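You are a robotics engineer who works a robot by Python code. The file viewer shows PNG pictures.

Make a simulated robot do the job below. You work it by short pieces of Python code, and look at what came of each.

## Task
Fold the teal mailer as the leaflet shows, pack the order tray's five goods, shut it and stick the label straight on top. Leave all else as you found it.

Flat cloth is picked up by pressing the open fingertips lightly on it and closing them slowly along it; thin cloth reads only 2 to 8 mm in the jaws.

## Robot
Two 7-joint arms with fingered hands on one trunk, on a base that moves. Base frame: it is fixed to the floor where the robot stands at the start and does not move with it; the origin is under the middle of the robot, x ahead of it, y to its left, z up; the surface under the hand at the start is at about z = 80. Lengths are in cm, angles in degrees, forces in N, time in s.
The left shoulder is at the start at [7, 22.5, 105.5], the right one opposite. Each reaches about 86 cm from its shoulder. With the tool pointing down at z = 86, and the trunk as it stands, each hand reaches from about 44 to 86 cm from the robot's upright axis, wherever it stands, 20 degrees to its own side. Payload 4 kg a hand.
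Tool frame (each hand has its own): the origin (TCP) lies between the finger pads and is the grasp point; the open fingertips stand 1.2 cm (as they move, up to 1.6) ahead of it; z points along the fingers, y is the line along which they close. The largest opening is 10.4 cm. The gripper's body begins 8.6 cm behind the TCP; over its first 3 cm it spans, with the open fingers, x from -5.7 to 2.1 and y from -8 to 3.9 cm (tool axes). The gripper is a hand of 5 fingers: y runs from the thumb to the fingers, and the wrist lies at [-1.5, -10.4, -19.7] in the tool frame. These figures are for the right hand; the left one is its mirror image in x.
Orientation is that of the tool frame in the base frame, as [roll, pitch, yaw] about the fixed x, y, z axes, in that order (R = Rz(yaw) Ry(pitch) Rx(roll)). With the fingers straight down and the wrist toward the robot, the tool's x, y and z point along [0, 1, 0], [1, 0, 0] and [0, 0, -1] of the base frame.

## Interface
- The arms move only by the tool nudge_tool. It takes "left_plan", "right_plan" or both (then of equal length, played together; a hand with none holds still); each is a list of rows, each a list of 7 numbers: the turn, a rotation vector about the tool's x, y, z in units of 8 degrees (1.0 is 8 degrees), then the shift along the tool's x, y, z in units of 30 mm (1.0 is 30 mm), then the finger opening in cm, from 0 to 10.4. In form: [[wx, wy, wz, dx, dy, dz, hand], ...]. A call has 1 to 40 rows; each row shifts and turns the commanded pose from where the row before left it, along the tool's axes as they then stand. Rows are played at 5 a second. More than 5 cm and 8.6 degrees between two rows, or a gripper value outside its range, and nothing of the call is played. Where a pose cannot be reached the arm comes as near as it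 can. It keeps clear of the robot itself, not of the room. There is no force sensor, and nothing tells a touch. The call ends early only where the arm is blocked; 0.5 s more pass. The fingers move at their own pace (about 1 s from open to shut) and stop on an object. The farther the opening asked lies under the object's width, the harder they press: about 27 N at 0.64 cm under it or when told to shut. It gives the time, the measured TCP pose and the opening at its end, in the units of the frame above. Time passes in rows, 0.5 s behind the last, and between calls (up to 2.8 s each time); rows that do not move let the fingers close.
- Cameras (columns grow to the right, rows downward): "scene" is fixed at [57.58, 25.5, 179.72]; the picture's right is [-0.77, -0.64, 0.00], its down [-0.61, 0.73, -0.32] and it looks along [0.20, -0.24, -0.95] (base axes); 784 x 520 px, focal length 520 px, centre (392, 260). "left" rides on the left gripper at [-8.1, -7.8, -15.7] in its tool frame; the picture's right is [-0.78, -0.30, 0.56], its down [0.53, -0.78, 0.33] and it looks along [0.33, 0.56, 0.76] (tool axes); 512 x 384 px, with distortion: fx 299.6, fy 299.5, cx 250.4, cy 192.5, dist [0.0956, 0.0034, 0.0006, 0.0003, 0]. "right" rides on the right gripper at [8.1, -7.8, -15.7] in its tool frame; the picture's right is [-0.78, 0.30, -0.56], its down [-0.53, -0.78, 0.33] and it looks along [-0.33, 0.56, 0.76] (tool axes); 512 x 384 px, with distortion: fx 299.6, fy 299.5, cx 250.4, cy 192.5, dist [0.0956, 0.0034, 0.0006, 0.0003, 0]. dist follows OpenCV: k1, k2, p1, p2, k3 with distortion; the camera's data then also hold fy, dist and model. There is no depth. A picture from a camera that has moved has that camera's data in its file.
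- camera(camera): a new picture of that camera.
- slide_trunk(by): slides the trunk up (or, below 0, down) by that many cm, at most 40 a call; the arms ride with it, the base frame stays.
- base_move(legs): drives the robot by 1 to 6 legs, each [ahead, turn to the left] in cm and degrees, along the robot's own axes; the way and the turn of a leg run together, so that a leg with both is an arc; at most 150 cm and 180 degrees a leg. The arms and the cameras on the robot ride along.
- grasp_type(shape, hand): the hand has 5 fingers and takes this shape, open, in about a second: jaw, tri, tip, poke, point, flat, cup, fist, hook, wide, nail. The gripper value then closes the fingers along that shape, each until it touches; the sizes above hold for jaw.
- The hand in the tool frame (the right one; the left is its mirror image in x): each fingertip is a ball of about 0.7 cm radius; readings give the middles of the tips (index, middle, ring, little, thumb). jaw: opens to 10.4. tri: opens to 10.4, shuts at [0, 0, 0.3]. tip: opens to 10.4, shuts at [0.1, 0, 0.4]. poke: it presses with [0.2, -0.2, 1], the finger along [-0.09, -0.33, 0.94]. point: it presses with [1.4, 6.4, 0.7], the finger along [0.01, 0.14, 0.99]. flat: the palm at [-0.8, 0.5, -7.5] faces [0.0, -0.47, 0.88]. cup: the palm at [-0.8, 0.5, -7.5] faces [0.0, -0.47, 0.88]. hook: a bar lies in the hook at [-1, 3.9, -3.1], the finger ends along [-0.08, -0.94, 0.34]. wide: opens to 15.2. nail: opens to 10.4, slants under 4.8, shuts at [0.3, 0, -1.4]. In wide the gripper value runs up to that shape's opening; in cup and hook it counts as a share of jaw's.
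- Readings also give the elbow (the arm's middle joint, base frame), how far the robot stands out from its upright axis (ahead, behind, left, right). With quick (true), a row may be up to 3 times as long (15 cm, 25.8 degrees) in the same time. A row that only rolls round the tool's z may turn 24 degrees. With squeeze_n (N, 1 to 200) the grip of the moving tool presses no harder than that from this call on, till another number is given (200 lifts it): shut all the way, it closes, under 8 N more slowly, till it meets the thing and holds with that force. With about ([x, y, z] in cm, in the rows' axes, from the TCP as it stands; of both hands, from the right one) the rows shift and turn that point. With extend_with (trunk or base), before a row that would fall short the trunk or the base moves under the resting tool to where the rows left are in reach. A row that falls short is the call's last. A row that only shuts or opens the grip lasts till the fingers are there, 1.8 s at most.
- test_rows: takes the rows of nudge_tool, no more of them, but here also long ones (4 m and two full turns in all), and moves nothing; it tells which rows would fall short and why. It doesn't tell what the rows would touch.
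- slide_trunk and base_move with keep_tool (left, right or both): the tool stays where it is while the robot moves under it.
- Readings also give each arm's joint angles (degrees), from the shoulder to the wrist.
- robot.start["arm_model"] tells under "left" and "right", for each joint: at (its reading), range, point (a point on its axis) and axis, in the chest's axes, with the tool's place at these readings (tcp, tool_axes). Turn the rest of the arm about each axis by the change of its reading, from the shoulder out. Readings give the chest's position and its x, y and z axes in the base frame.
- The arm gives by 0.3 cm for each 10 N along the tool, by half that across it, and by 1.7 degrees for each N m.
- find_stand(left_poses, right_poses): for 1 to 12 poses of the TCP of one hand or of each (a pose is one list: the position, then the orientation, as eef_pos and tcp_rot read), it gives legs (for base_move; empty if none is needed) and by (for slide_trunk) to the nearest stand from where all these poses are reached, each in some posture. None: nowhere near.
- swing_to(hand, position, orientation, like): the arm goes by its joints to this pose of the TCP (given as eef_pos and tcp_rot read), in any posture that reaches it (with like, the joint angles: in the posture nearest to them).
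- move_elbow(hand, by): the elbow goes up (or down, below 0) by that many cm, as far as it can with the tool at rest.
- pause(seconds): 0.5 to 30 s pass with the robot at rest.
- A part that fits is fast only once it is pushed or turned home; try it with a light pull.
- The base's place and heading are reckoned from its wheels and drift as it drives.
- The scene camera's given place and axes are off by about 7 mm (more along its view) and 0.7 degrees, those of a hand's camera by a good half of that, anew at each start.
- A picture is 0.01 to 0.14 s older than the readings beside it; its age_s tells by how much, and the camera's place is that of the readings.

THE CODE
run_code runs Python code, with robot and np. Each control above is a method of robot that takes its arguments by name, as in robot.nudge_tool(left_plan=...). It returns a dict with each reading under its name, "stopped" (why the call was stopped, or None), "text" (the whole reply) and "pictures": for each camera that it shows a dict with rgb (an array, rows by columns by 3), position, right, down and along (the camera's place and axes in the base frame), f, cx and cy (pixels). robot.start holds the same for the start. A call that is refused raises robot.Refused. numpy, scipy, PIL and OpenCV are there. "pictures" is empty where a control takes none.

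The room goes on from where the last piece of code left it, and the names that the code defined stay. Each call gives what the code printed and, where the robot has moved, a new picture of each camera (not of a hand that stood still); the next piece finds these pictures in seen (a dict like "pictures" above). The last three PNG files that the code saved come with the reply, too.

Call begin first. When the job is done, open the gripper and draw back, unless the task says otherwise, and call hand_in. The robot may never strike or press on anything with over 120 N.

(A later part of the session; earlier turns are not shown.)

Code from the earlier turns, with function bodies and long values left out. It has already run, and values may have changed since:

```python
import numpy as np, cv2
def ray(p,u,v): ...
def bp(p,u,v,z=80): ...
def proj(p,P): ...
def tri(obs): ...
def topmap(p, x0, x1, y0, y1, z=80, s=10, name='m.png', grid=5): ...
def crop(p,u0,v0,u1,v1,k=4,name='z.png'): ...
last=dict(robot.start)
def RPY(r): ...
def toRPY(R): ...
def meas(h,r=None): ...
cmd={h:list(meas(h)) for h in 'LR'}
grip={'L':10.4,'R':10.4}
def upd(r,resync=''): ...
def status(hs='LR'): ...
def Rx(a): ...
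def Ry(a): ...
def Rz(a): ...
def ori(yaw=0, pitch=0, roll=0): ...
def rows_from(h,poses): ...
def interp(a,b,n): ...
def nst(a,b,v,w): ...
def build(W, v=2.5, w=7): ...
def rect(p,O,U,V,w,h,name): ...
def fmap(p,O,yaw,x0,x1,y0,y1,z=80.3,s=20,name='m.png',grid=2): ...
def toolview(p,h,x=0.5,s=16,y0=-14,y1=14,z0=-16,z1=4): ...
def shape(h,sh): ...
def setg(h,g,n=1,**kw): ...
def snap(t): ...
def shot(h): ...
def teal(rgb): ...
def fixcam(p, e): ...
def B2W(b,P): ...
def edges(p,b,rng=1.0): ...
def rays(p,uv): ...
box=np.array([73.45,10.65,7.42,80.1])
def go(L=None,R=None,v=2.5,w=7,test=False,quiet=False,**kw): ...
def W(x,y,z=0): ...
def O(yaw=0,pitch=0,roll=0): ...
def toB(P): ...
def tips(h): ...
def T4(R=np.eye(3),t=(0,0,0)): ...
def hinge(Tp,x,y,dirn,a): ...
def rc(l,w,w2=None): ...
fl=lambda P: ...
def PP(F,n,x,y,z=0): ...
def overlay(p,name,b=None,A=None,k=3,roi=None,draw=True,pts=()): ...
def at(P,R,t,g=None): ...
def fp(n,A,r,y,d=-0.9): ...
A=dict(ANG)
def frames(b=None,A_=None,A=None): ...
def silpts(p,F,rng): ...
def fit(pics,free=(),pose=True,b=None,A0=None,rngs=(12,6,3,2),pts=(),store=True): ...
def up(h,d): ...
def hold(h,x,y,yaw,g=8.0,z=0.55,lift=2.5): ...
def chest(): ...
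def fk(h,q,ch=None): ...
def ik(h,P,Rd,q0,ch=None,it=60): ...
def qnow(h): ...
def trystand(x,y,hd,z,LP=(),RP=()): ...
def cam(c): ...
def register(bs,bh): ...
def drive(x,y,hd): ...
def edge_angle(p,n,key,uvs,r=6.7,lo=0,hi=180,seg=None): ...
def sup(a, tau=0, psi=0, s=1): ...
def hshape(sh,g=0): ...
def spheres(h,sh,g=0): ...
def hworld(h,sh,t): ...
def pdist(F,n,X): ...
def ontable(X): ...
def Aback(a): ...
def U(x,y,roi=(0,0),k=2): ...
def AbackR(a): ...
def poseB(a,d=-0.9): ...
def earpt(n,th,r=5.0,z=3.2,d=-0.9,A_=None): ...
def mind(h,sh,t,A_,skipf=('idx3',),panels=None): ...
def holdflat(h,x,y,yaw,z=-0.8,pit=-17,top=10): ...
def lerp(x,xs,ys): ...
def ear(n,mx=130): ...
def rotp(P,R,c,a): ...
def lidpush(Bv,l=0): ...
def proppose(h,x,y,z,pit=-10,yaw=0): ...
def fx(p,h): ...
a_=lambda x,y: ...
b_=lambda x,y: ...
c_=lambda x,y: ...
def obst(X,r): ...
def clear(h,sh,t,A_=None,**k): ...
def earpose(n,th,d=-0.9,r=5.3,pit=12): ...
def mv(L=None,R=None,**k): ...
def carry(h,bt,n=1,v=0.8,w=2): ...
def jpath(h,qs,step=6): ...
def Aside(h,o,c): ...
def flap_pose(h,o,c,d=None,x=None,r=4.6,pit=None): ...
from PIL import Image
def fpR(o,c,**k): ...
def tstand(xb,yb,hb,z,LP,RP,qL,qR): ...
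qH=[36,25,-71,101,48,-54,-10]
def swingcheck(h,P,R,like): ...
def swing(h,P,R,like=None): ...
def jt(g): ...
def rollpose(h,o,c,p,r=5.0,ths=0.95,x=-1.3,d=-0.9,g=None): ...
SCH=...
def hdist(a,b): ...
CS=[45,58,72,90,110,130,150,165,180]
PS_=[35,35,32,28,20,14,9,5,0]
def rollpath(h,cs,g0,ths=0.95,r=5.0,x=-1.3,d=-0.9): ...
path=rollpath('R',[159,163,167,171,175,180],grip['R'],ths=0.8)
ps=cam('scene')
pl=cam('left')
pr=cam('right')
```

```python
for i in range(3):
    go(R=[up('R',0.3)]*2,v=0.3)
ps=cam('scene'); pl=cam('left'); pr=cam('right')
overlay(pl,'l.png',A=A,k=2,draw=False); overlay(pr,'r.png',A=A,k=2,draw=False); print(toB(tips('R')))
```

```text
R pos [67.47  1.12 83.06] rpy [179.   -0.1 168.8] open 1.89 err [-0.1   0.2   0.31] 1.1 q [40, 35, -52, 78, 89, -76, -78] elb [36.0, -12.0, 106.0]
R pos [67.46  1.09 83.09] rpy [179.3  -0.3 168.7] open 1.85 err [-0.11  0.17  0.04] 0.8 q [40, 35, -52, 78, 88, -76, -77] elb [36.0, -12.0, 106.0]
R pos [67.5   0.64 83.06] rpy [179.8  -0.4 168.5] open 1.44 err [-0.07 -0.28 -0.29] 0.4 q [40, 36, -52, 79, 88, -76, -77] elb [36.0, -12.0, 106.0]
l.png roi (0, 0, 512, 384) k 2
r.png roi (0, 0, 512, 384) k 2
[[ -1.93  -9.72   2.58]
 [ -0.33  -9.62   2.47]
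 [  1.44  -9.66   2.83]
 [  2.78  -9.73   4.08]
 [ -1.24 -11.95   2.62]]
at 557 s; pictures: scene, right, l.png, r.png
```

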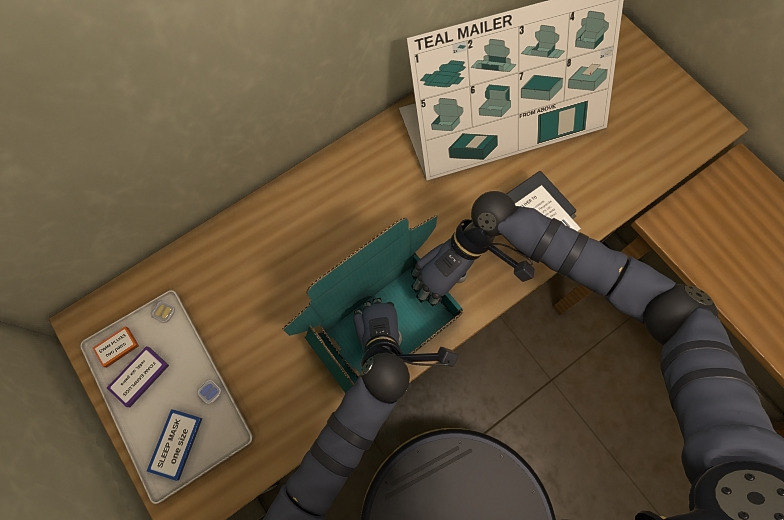

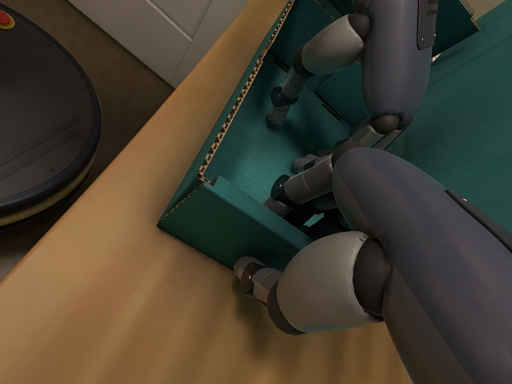

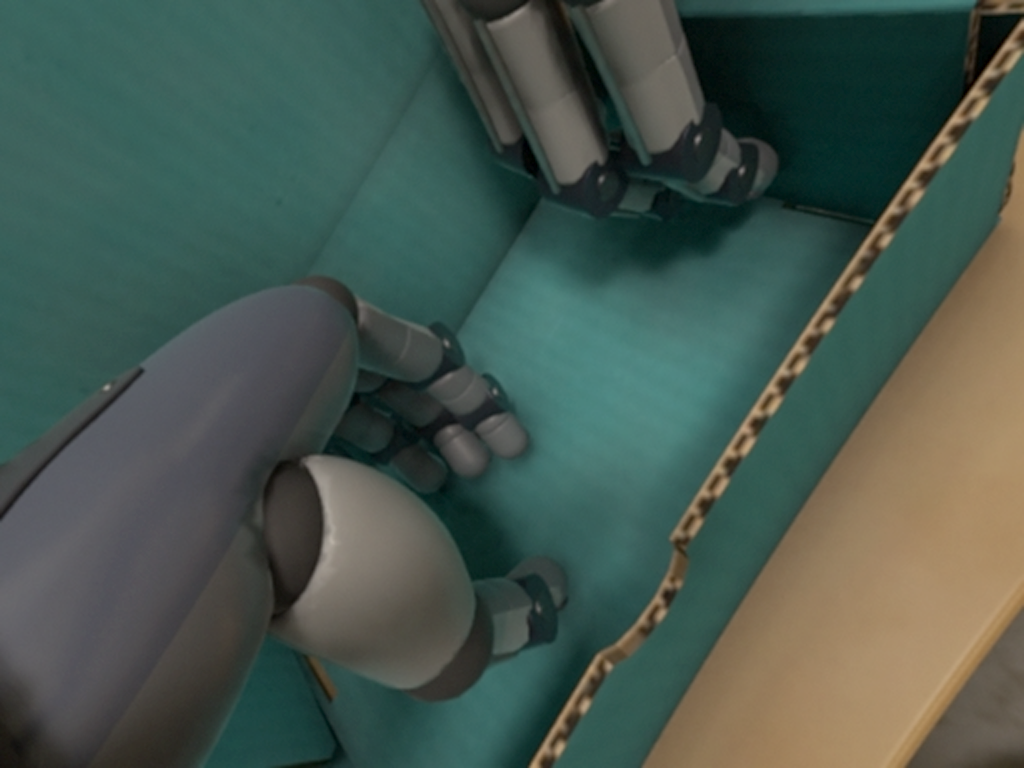

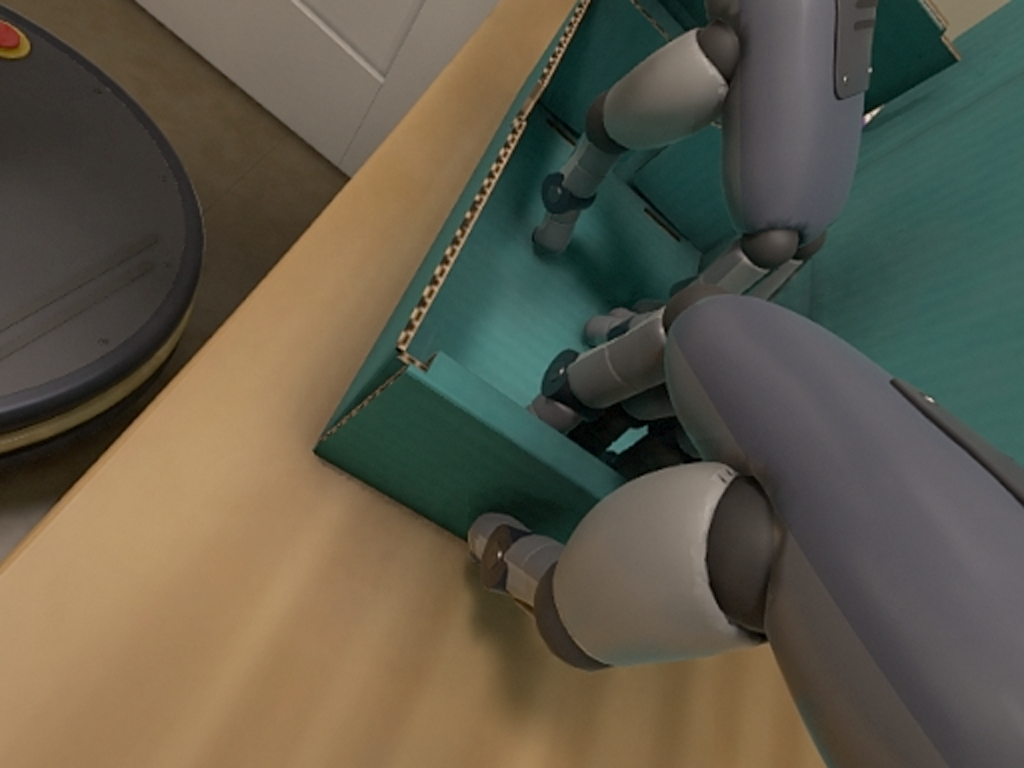

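```python
go(R=[up('R',-0.4),up('R',-0.7)],v=0.3)
pl=cam('left'); crop1=pl['rgb'][60:160,320:480].copy()
go(R=[up('R',0.35)],v=0.3,quiet=True)
go(R=[(None,None,1.5),(None,None,2.0),(None,None,2.6),(None,None,3.2)])
pl=cam('left'); pr=cam('right')
overlay(pl,'l.png',A=A,k=2,draw=False); overlay(pr,'r.png',A=A,k=2,draw=False); print(toB(tips('R')))
im=np.vstack([crop1,pl['rgb'][60:160,320:480]]); im=(255*(im/255.)**0.6).astype(np.uint8); Image.fromarray(cv2.resize(im,None,fx=5,fy=5,interpolation=cv2.INTER_CUBIC)).save('c.png')
```

```text
R pos [67.5   0.72 82.93] rpy [179.6  -0.2 168.4] open 1.08 err [-0.07 -0.2   0.28] 0.5 q [40, 35, -52, 78, 88, -76, -77] elb [36.0, -12.0, 106.0]
R pos [67.49  0.93 82.95] rpy [179.6  -0.3 168.4] open 3.23 err [-0.08  0.01 -0.05] 0.5 q [40, 35, -52, 78, 88, -76, -77] elb [36.0, -12.0, 106.0]
l.png roi (0, 0, 512, 384) k 2
r.png roi (0, 0, 512, 384) k 2
[[ -2.04  -8.4    2.31]
 [ -0.27  -8.47   2.33]
 [  1.28  -8.5    2.73]
 [  2.79  -8.12   3.83]
 [ -1.4  -13.18   2.36]]
at 561 s; pictures: scene, right, l.png, r.png, c.png
```

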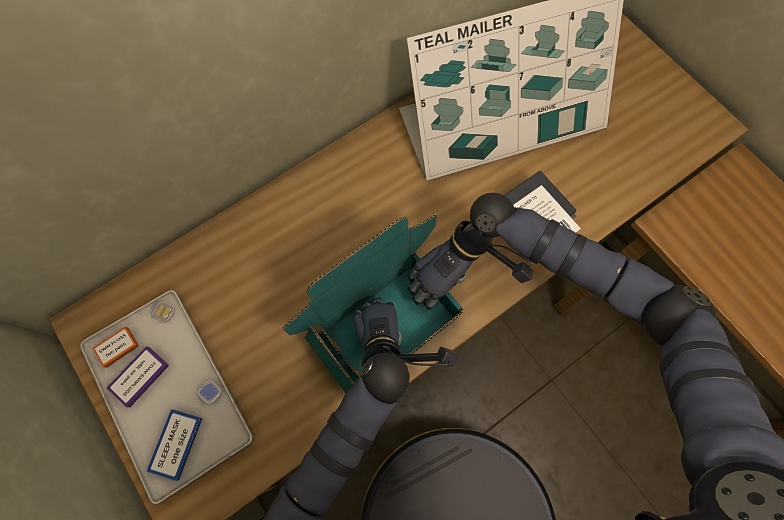

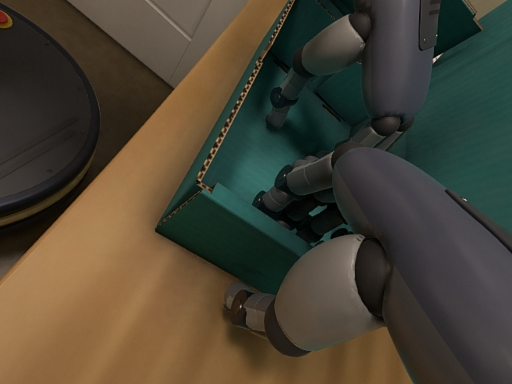

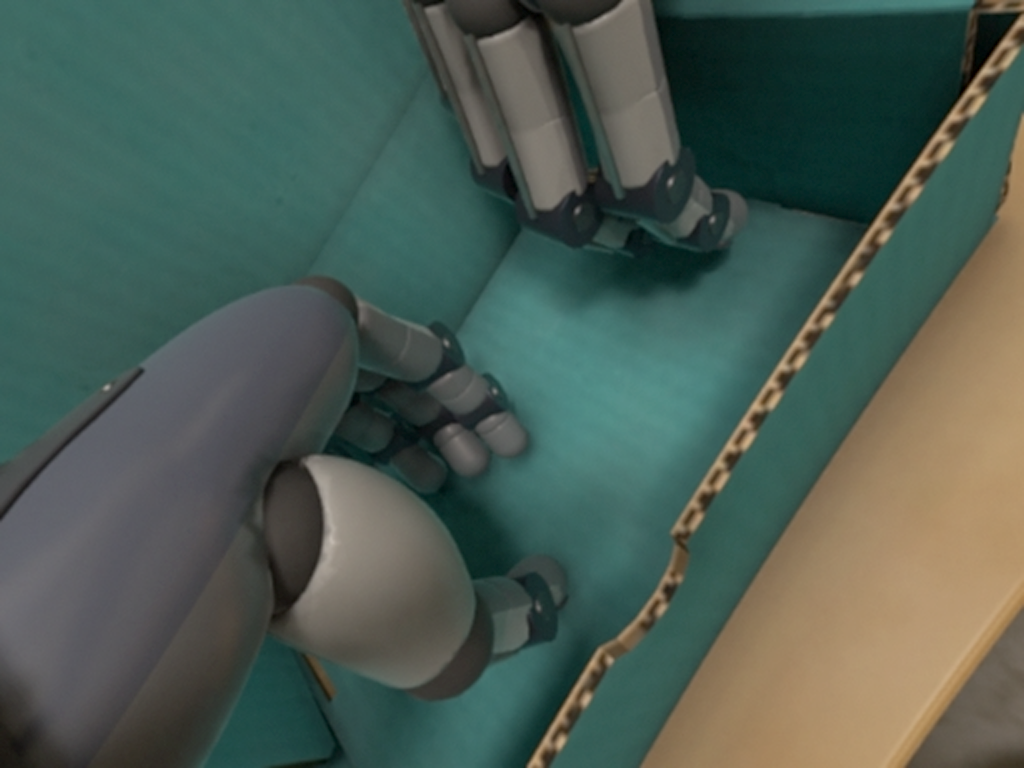

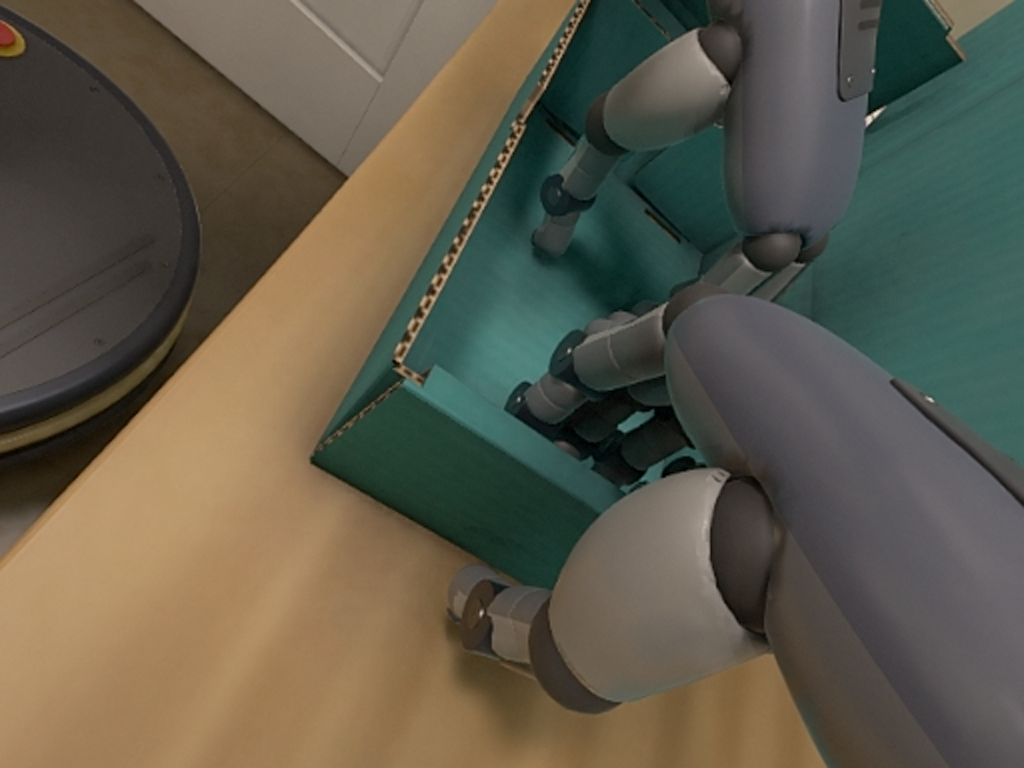

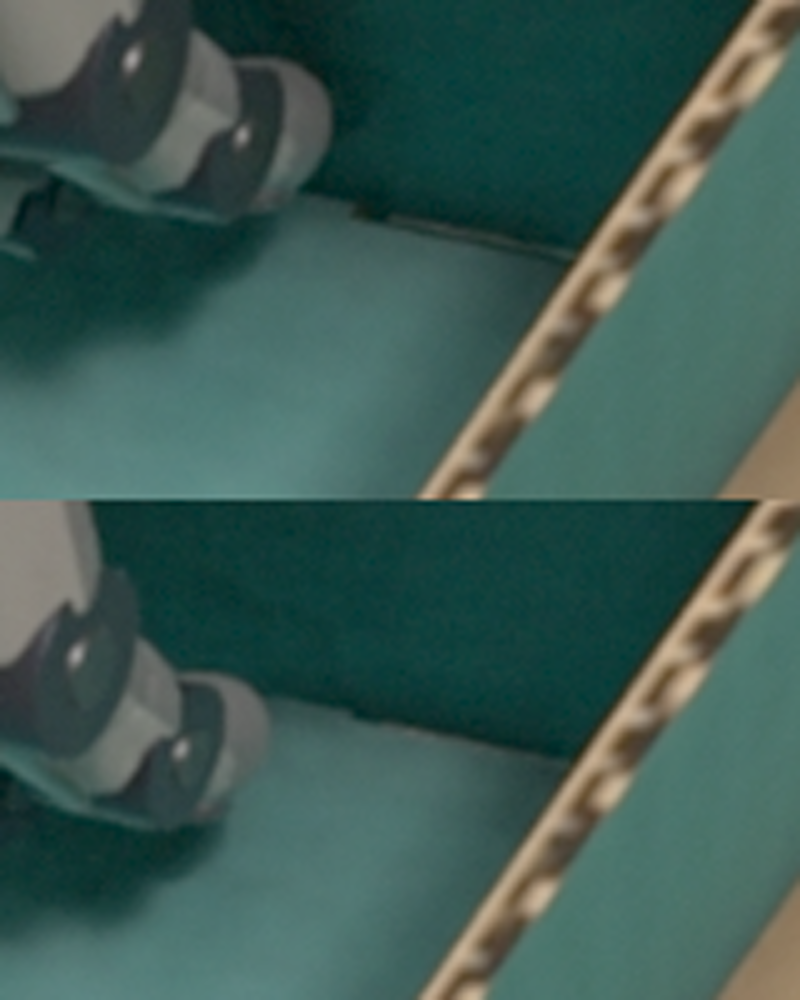

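```python
A.update(oR=90,rR=90,iR=90,eFR=90,eBR=90)
mv(R=[up('R',3),(cmd['R'][0]+[0,0,9],None,3.2),(W(-4,-12,22),O(70,5),4)],v=2,quiet=True)
mv(L=[up('L',1.5),up('L',4)],v=1.0,quiet=True)
mv(L=[(W(-0.6,2,12),),(W(-4,2,20),)],v=2,quiet=True)
ps=cam('scene'); pl=cam('left'); pr=cam('right')
overlay(pl,'l.png',A=A,k=2,draw=False); overlay(ps,'s.png',A=A,k=4,draw=False)
LL=[rollpose('L',o,c,p,g=g) for o,c,p,g in SCH]; hR=(W(-0.5,-3,0.5),O(30,0),4)
qW=[42,35,-37,48,119,-100,-105]
for st in ((-46,-15,12),(-44,-5,8),(-44,0,12)):
    tstand(*st,126.5,[LL[0],LL[4],LL[-1]],[hR],qW,qH)
```

```text
l.png roi (0, 0, 512, 384) k 2
s.png roi (248, 178, 496, 432) k 4
stand [22.9  5.7] 0.5 126.5
  L err 0.0 [  41   36  -36   49  119  -99 -105] elb [ 49.  47. 107.] wall 59 wr(base) [ 56.  43. 100.]
  L err 0.0 [ 35  34 -40  69 112 -82 -94] elb [ 47.  46. 104.] wall 57 wr(base) [ 54.  32. 100.]
  L err 0.0 [ 40  36 -53  79  88 -74 -77] elb [ 48.  47. 106.] wall 58 wr(base) [ 53.  26. 102.]
  R err 0.0 [ 23  13 -57  98   2 -72  43] elb [ 44. -22.  97.] wall -12 wr(base) [ 38.  -2. 100.]
stand [26.9 15.1] -3.5 126.5
  L err 0.0 [ 26  41 -33  77 121 -82 -94] elb [ 49.  57. 104.] wall 69 wr(base) [ 50.  37. 100.]
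  L err 0.0 [ 27  35 -42  86 108 -69 -83] elb [ 50.  54. 103.] wall 67 wr(base) [ 48.  26. 100.]
  L err 0.0 [ 36  36 -57  92  81 -67 -61] elb [ 54.  54. 105.] wall 67 wr(base) [ 47.  20. 102.]
  R err 0.0 [ 18  26 -56 110   7 -69  40] elb [ 42. -21.  98.] wall -11 wr(base) [ 34.  -9. 100.]
stand [27.9 20. ] 0.5 126.5
  L err 0.0 [ 30  34 -38  78 116 -78 -89] elb [ 50.  60. 103.] wall 72 wr(base) [ 51.  29. 100.]
  L err 0.0 [ 31  26 -48  84 102 -66 -79] elb [ 51.  56. 101.] wall 69 wr(base) [ 49.  18. 100.]
  L err 0.0 [ 41  26 -63  89  77 -66 -56] elb [ 55.  55. 104.] wall 69 wr(base) [ 48.  12. 102.]
  R err 0.0 [ 13  38 -51 117   9 -64  43] elb [ 42. -22. 101.] wall -11 wr(base) [ 32. -17. 100.]
at 567 s; pictures: scene, right, left, l.png, s.png
```

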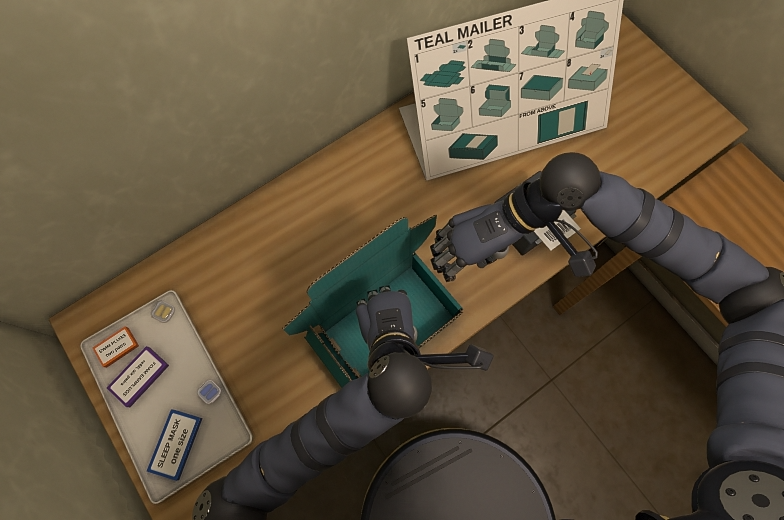

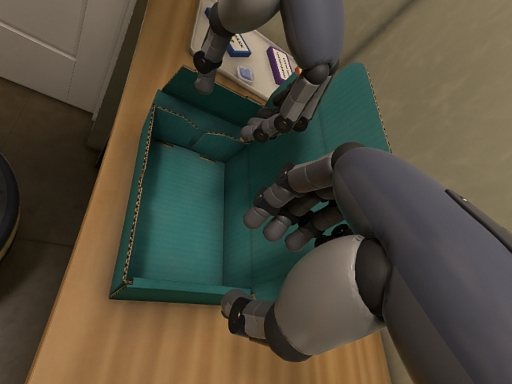

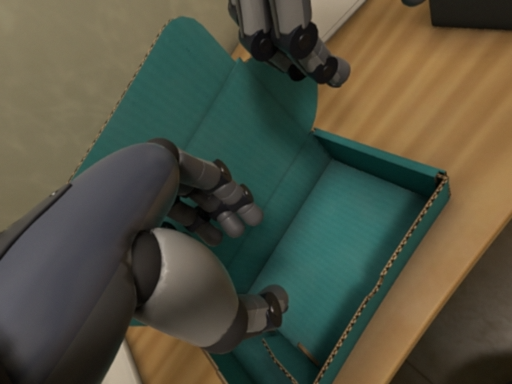

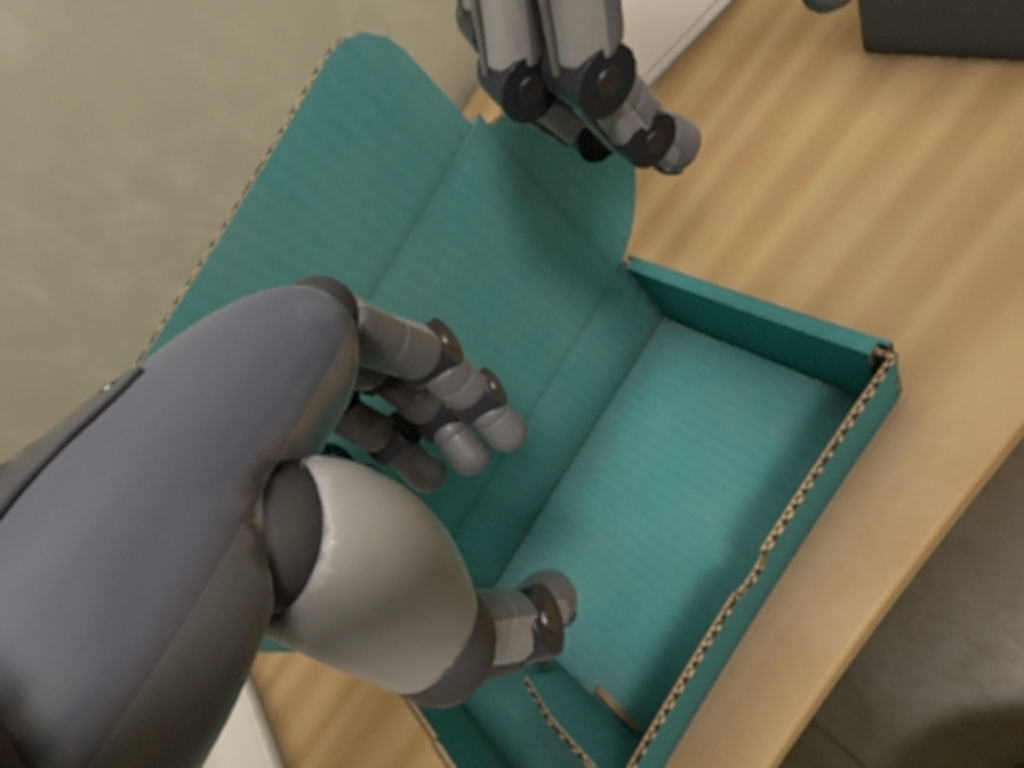

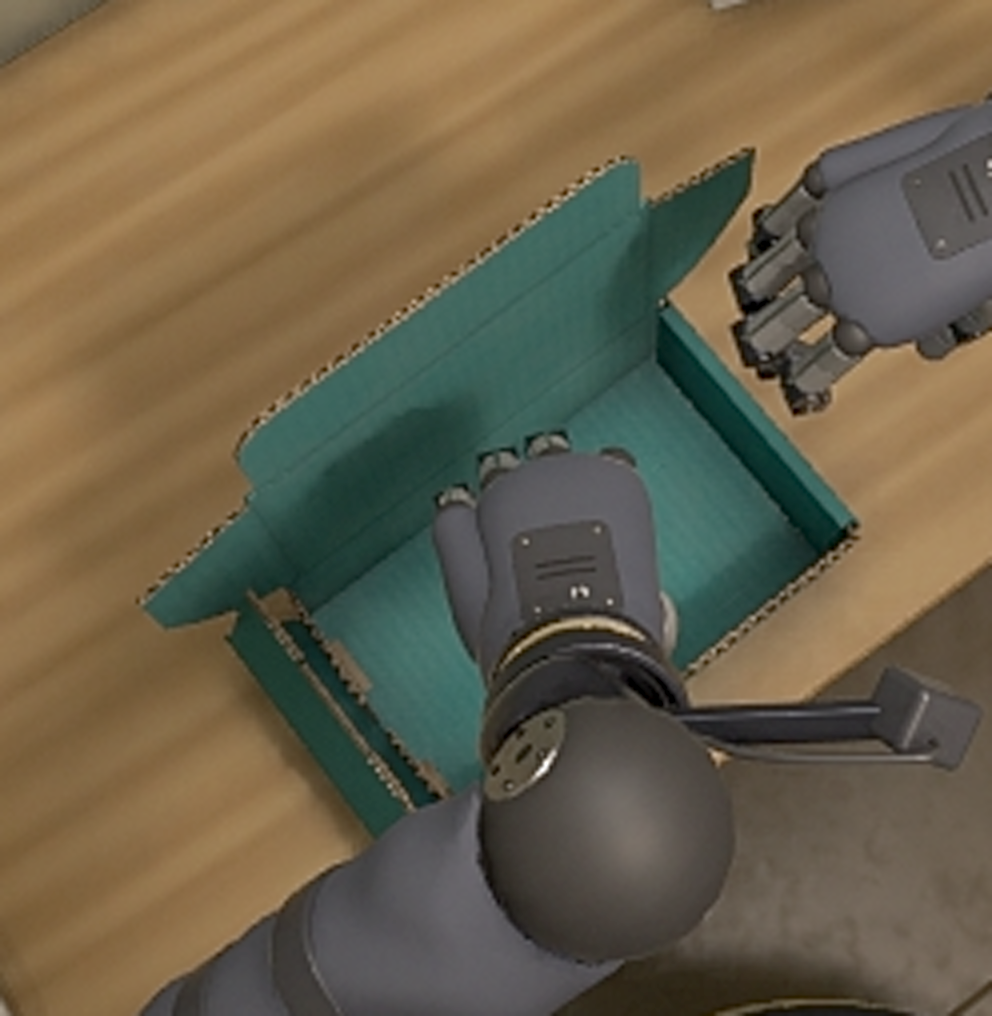

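```python
def BF(x,y,z):
    bx,by,hd=last['robot x, y, heading']; return Rz(hd)@[x,y,0]+[bx,by,z]
def BO(yaw=0,p=0,r=0): return ori(last['robot x, y, heading'][2]+yaw,p,r)
r=upd(robot.slide_trunk(by=6),'LR')
mv(L=(BF(41,8,106),BO(-25,0),4),R=(BF(42,-16,106),BO(35,0),4),v=2.5,w=6)
print(last['stands out'])
def drive(x,y,hd,rev=None):
    x0,y0,h0=last['robot x, y, heading']; d=np.hypot(x-x0,y-y0); a=np.degrees(np.arctan2(y-y0,x-x0))
    t=(a-h0+180)%360-180
    if rev or (rev is None and abs(t)>90): t=(t+360)%360-180; d=-d
    legs=[[0,float(t)],[float(d),0],[0,float(hd-h0-t)]] if abs(d)>0.5 else [[0,float(hd-h0)]]
    print(legs); r=upd(robot.base_move(legs=legs),'LR'); print(last['robot x, y, heading'],last['chest position']); status(); return r
drive(27.5,16,-3,rev=False)
```

```text
L pos [ 69.4   26.18 106.25] rpy [179.8   0.2  41.8] open 3.96 err [ 0.28 -0.08  0.25] 0.3 q [38, 36, -51, 137, 33, -94, 46] elb [68.0, 62.0, 112.0]
R pos [ 60.56   3.89 106.03] rpy [-179.9    0.1  101.7] open 3.96 err [0.01 0.07 0.03] 0.1 q [35, 56, -43, 136, 50, -74, 29] elb [27.0, -18.0, 117.0]
[48.7, 27.0, 48.4, 56.6]
[[0, -69.09466446988905], [19.146720345792907, 0], [0, 89.39466446988905]]
[27.62, 15.74, -5.8] [27.91, 15.8, 132.52]
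L pos [ 69.3   19.64 106.3 ] rpy [179.8   0.1  59.3] open 3.96 err [0. 0. 0.] 0.0 q [38, 36, -51, 137, 33, -95, 46] elb [57.0, 54.0, 112.0]
R pos [ 67.7   -4.3  106.07] rpy [179.9   0.1 119.3] open 3.96 err [0. 0. 0.] 0.0 q [35, 56, -43, 136, 51, -74, 29] elb [42.0, -35.0, 118.0]
at 579 s; pictures: scene, right, left
```

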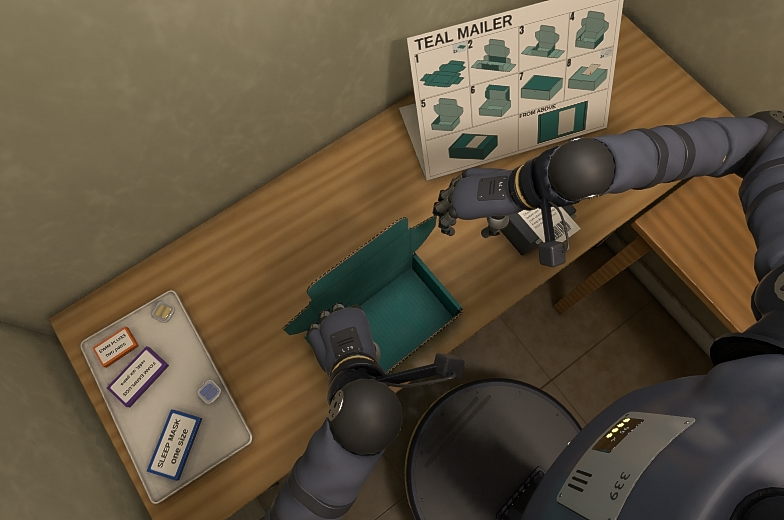

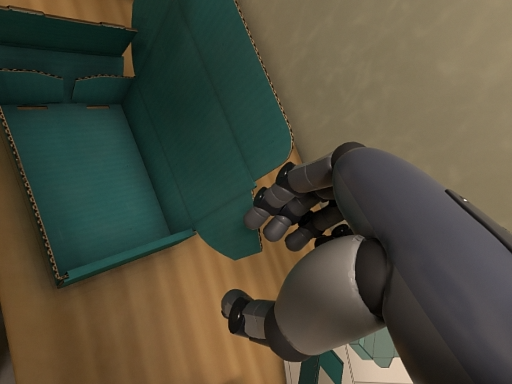

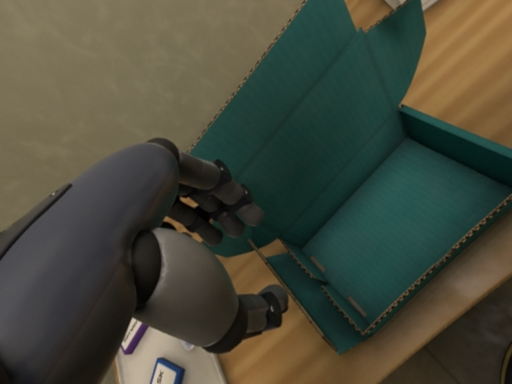

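```python
P1=LL[0][0]+Rz(box[2])@[-2,3,17]
mv(L=[(W(-5,15,26),O(-55,15),7),(P1,LL[0][1],7.0)],R=[(W(-5,-10,26),O(30,0),4),(W(-3,-4,23),O(30,0),4)],v=2,w=6)
r=upd(robot.slide_trunk(by=-6),'LR'); status()
ps=cam('scene'); pl=cam('left'); pr=cam('right')
bs,_=fit([ps],store=False); bh,_=fit([pl,pr],free=('B',),store=False)
overlay(pl,'l.png',b=bh,A=A,k=2);overlay(pr,'r.png',b=bh,A=A,k=2)
```

```text
L pos [ 72.4   33.46 106.58] rpy [144.6   0.2 -11.6] open 6.92 err [ 0.25  0.02 -0.06] 0.5 q [25, 60, -30, 95, 134, -77, -85] elb [49.0, 64.0, 117.0]
R pos [ 67.18   7.93 103.26] rpy [-179.9    0.   108.4] open 3.96 err [-0.07  0.06  0.01] 0.1 q [38, 29, -59, 133, 24, -95, 49] elb [50.0, -24.0, 110.0]
L pos [ 72.3  33.5 100.8] rpy [144.8   0.1 -11.5] open 6.92 err [0. 0. 0.] 0.0 q [26, 60, -32, 95, 135, -76, -86] elb [49.0, 65.0, 112.0]
R pos [67.32  7.91 97.4 ] rpy [-180.    -0.1  108.4] open 3.96 err [0. 0. 0.] 0.0 q [38, 29, -59, 133, 24, -95, 49] elb [50.0, -24.0, 104.0]
box [ 71.13  11.18 -11.46  80.25] {} rms 0.44 {'floor': 15, 'F': 20, 'B': 3, 'tuck': 14, 'eFR': 5, 'eBL': 5, 'wL': 9, 'wR': 7, 'oL': 11, 'rL': 22, 'iL': 13, 'oR': 5}
box [ 70.9   10.8  -12.62  80.25] {'B': np.float64(89.5)} rms 0.54 {'floor': 36, 'F': 38, 'eFR': 2, 'wR': 3, 'oR': 17, 'rR': 15, 'tuck': 7, 'wL': 7, 'oL': 8, 'iL': 11}
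l.png roi (0, 0, 512, 384) k 2
r.png roi (0, 0, 512, 384) k 2
at 584 s; pictures: scene, right, left, l.png, r.png
```

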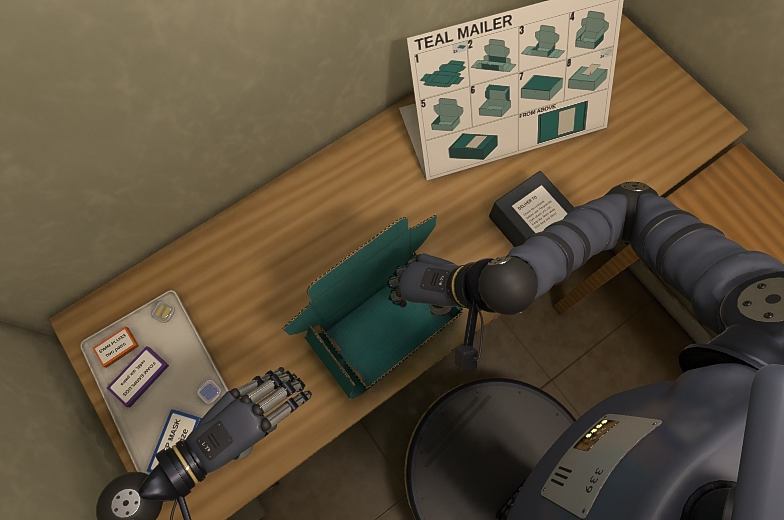

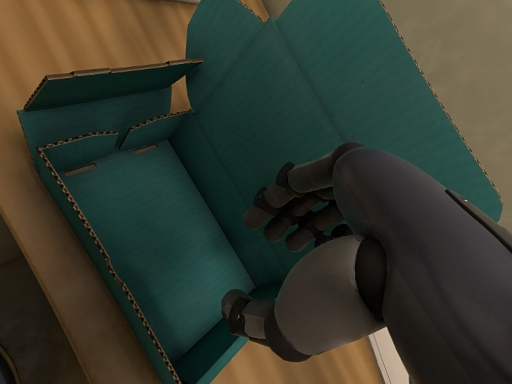

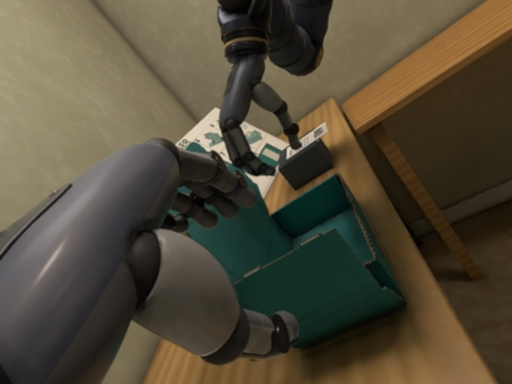

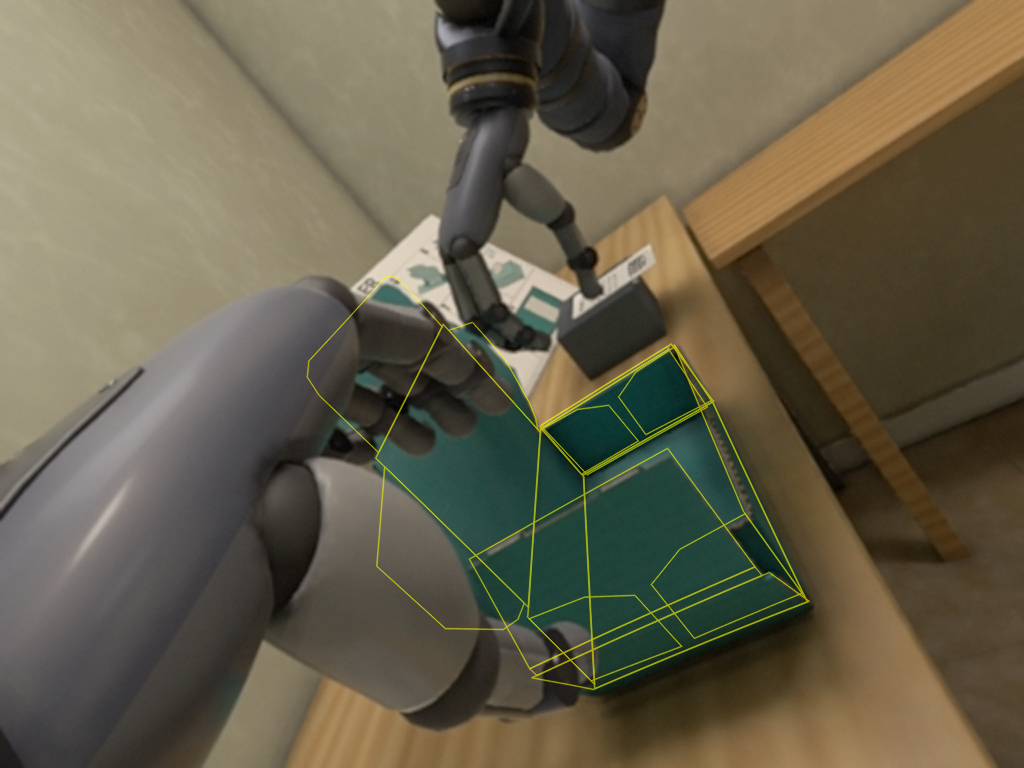

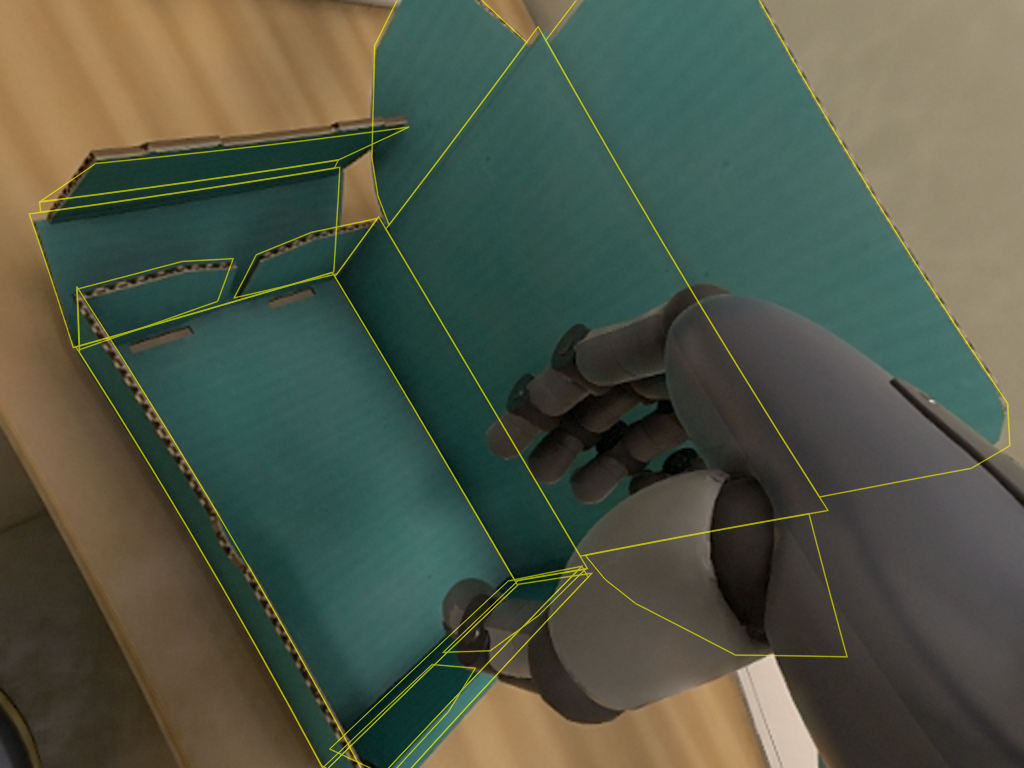

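```python
register(bs,bh); A['B']=89.5
mv(R=[(W(-0.8,-3,12),O(30,0),4),(W(-0.5,-3,3),)],v=1.8,quiet=True)
mv(R=(W(-0.5,-3,0.55),),v=0.7)
LL=[rollpose('L',o,c,p,g=g) for o,c,p,g in SCH]
mv(L=[(LL[0][0]+Rz(box[2])@[0,1.5,2],LL[0][1],7),LL[0]],v=1.5)
path=rollpath('L',[42,46,50,54,58,62,66,70,74,78,82,86,90,94,98,102,106,110],7.0,ths=0.85)
mv(L=path,v=3,w=8)
A.update(Aside('L',90,110))
ps=cam('scene'); pl=cam('left'); pr=cam('right')
overlay(pl,'l.png',A=A,k=2); overlay(pr,'r.png',A=A,k=2,draw=False); print(toB(tips('L')))
```

```text
scene shift [-0.23 -0.39 -1.16  0.  ]
R pos [69.74  7.96 81.41] rpy [179.6   0.1 107.5] open 4.11 err [-0.02 -0.02  0.61] 0.4 q [26, 30, -67, 112, 8, -68, 49] elb [44.0, -23.0, 101.0]
L pos [73.8  29.77 89.58] rpy [145.1  -0.3 -12.4] open 6.92 err [ 0.01  0.12 -0.06] 0.4 q [26, 47, -38, 80, 126, -76, -96] elb [51.0, 59.0, 106.0]
L pos [71.47 19.76 85.63] rpy [159.9  -0.4 -12.6] open 5.38 err [-0.13 -0.09 -0.14] 0.4 q [31, 40, -51, 92, 104, -61, -77] elb [54.0, 56.0, 105.0]
l.png roi (0, 0, 512, 384) k 2
r.png roi (0, 0, 512, 384) k 2
[[-2.02  5.54  6.16]
 [-0.26  5.55  6.19]
 [ 1.23  5.55  6.51]
 [ 2.87  5.88  7.82]
 [-1.48 12.01  3.95]]
at 595 s; pictures: scene, right, left, l.png, r.png
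```

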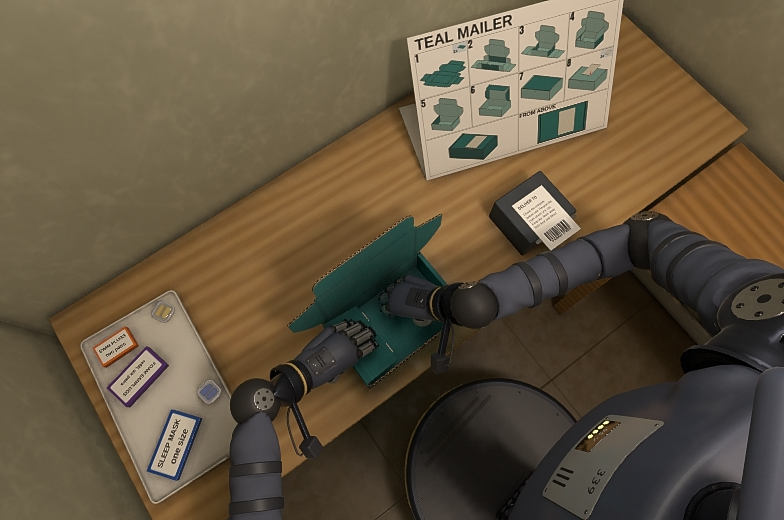

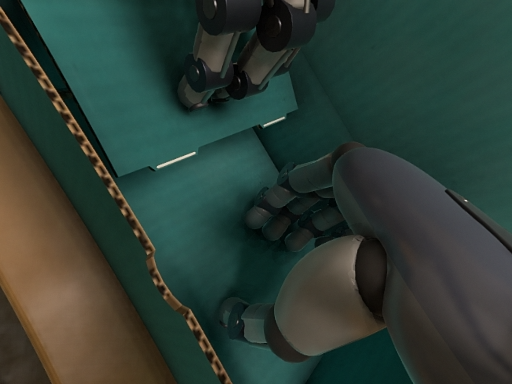

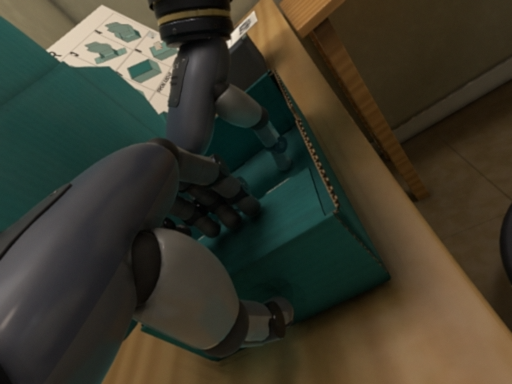

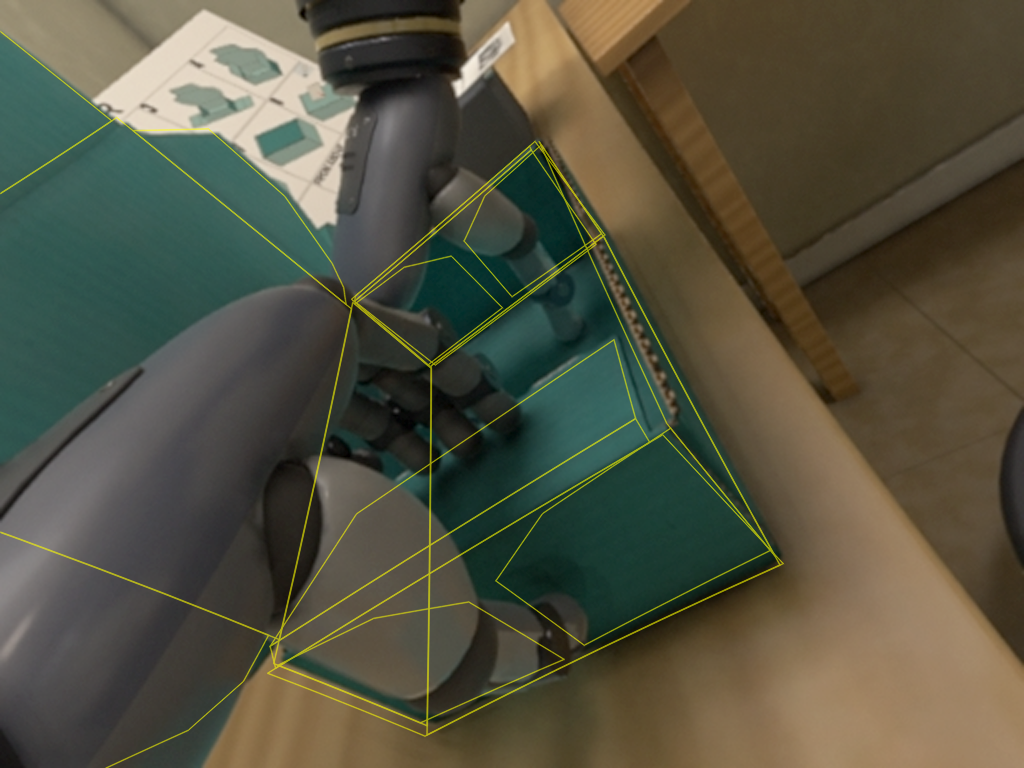

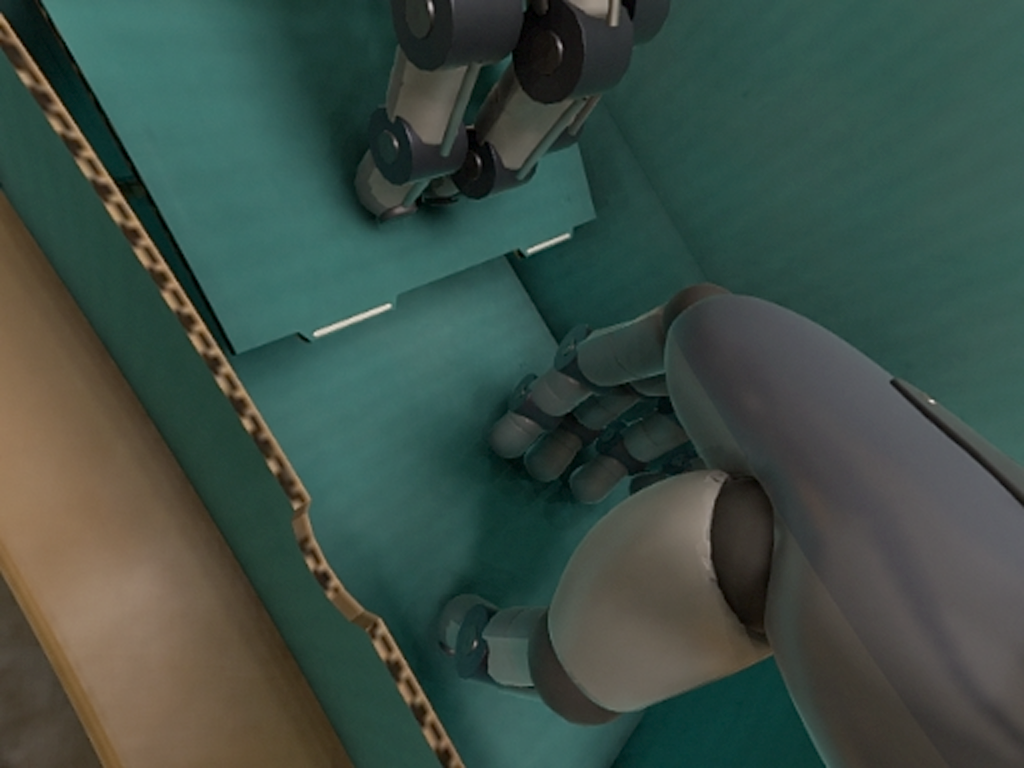

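```python
b1,_=fit([ps],store=False); b2,_=fit([pl],store=False); b3,_=fit([pl,pr],store=False)
print(toB([*b1[:2],80]),toB([*b2[:2],80]),toB([*b3[:2],80]))
overlay(pr,'r.png',A=A,k=2); overlay(ps,'s.png',A=A,k=4)
```

```text
box [ 70.53  10.32 -13.72  80.25] {} rms 0.48 {'floor': 17, 'F': 15, 'tuck': 11, 'eFL': 1, 'wL': 6, 'wR': 14, 'oL': 6}
box [ 70.85  10.83 -10.62  80.25] {} rms 0.51 {'floor': 10, 'F': 9, 'eFR': 5, 'oL': 4, 'oR': 4}
box [ 70.57  10.67 -12.96  80.25] {} rms 0.23 {'floor': 28, 'F': 22, 'oL': 7}
[-0.26 -0.55 -0.25] [-0.06  0.02 -0.25] [-0.3  -0.19 -0.25]
r.png roi (0, 0, 512, 384) k 2
s.png roi (247, 178, 495, 423) k 4
at 595 s; pictures: r.png, s.png
```

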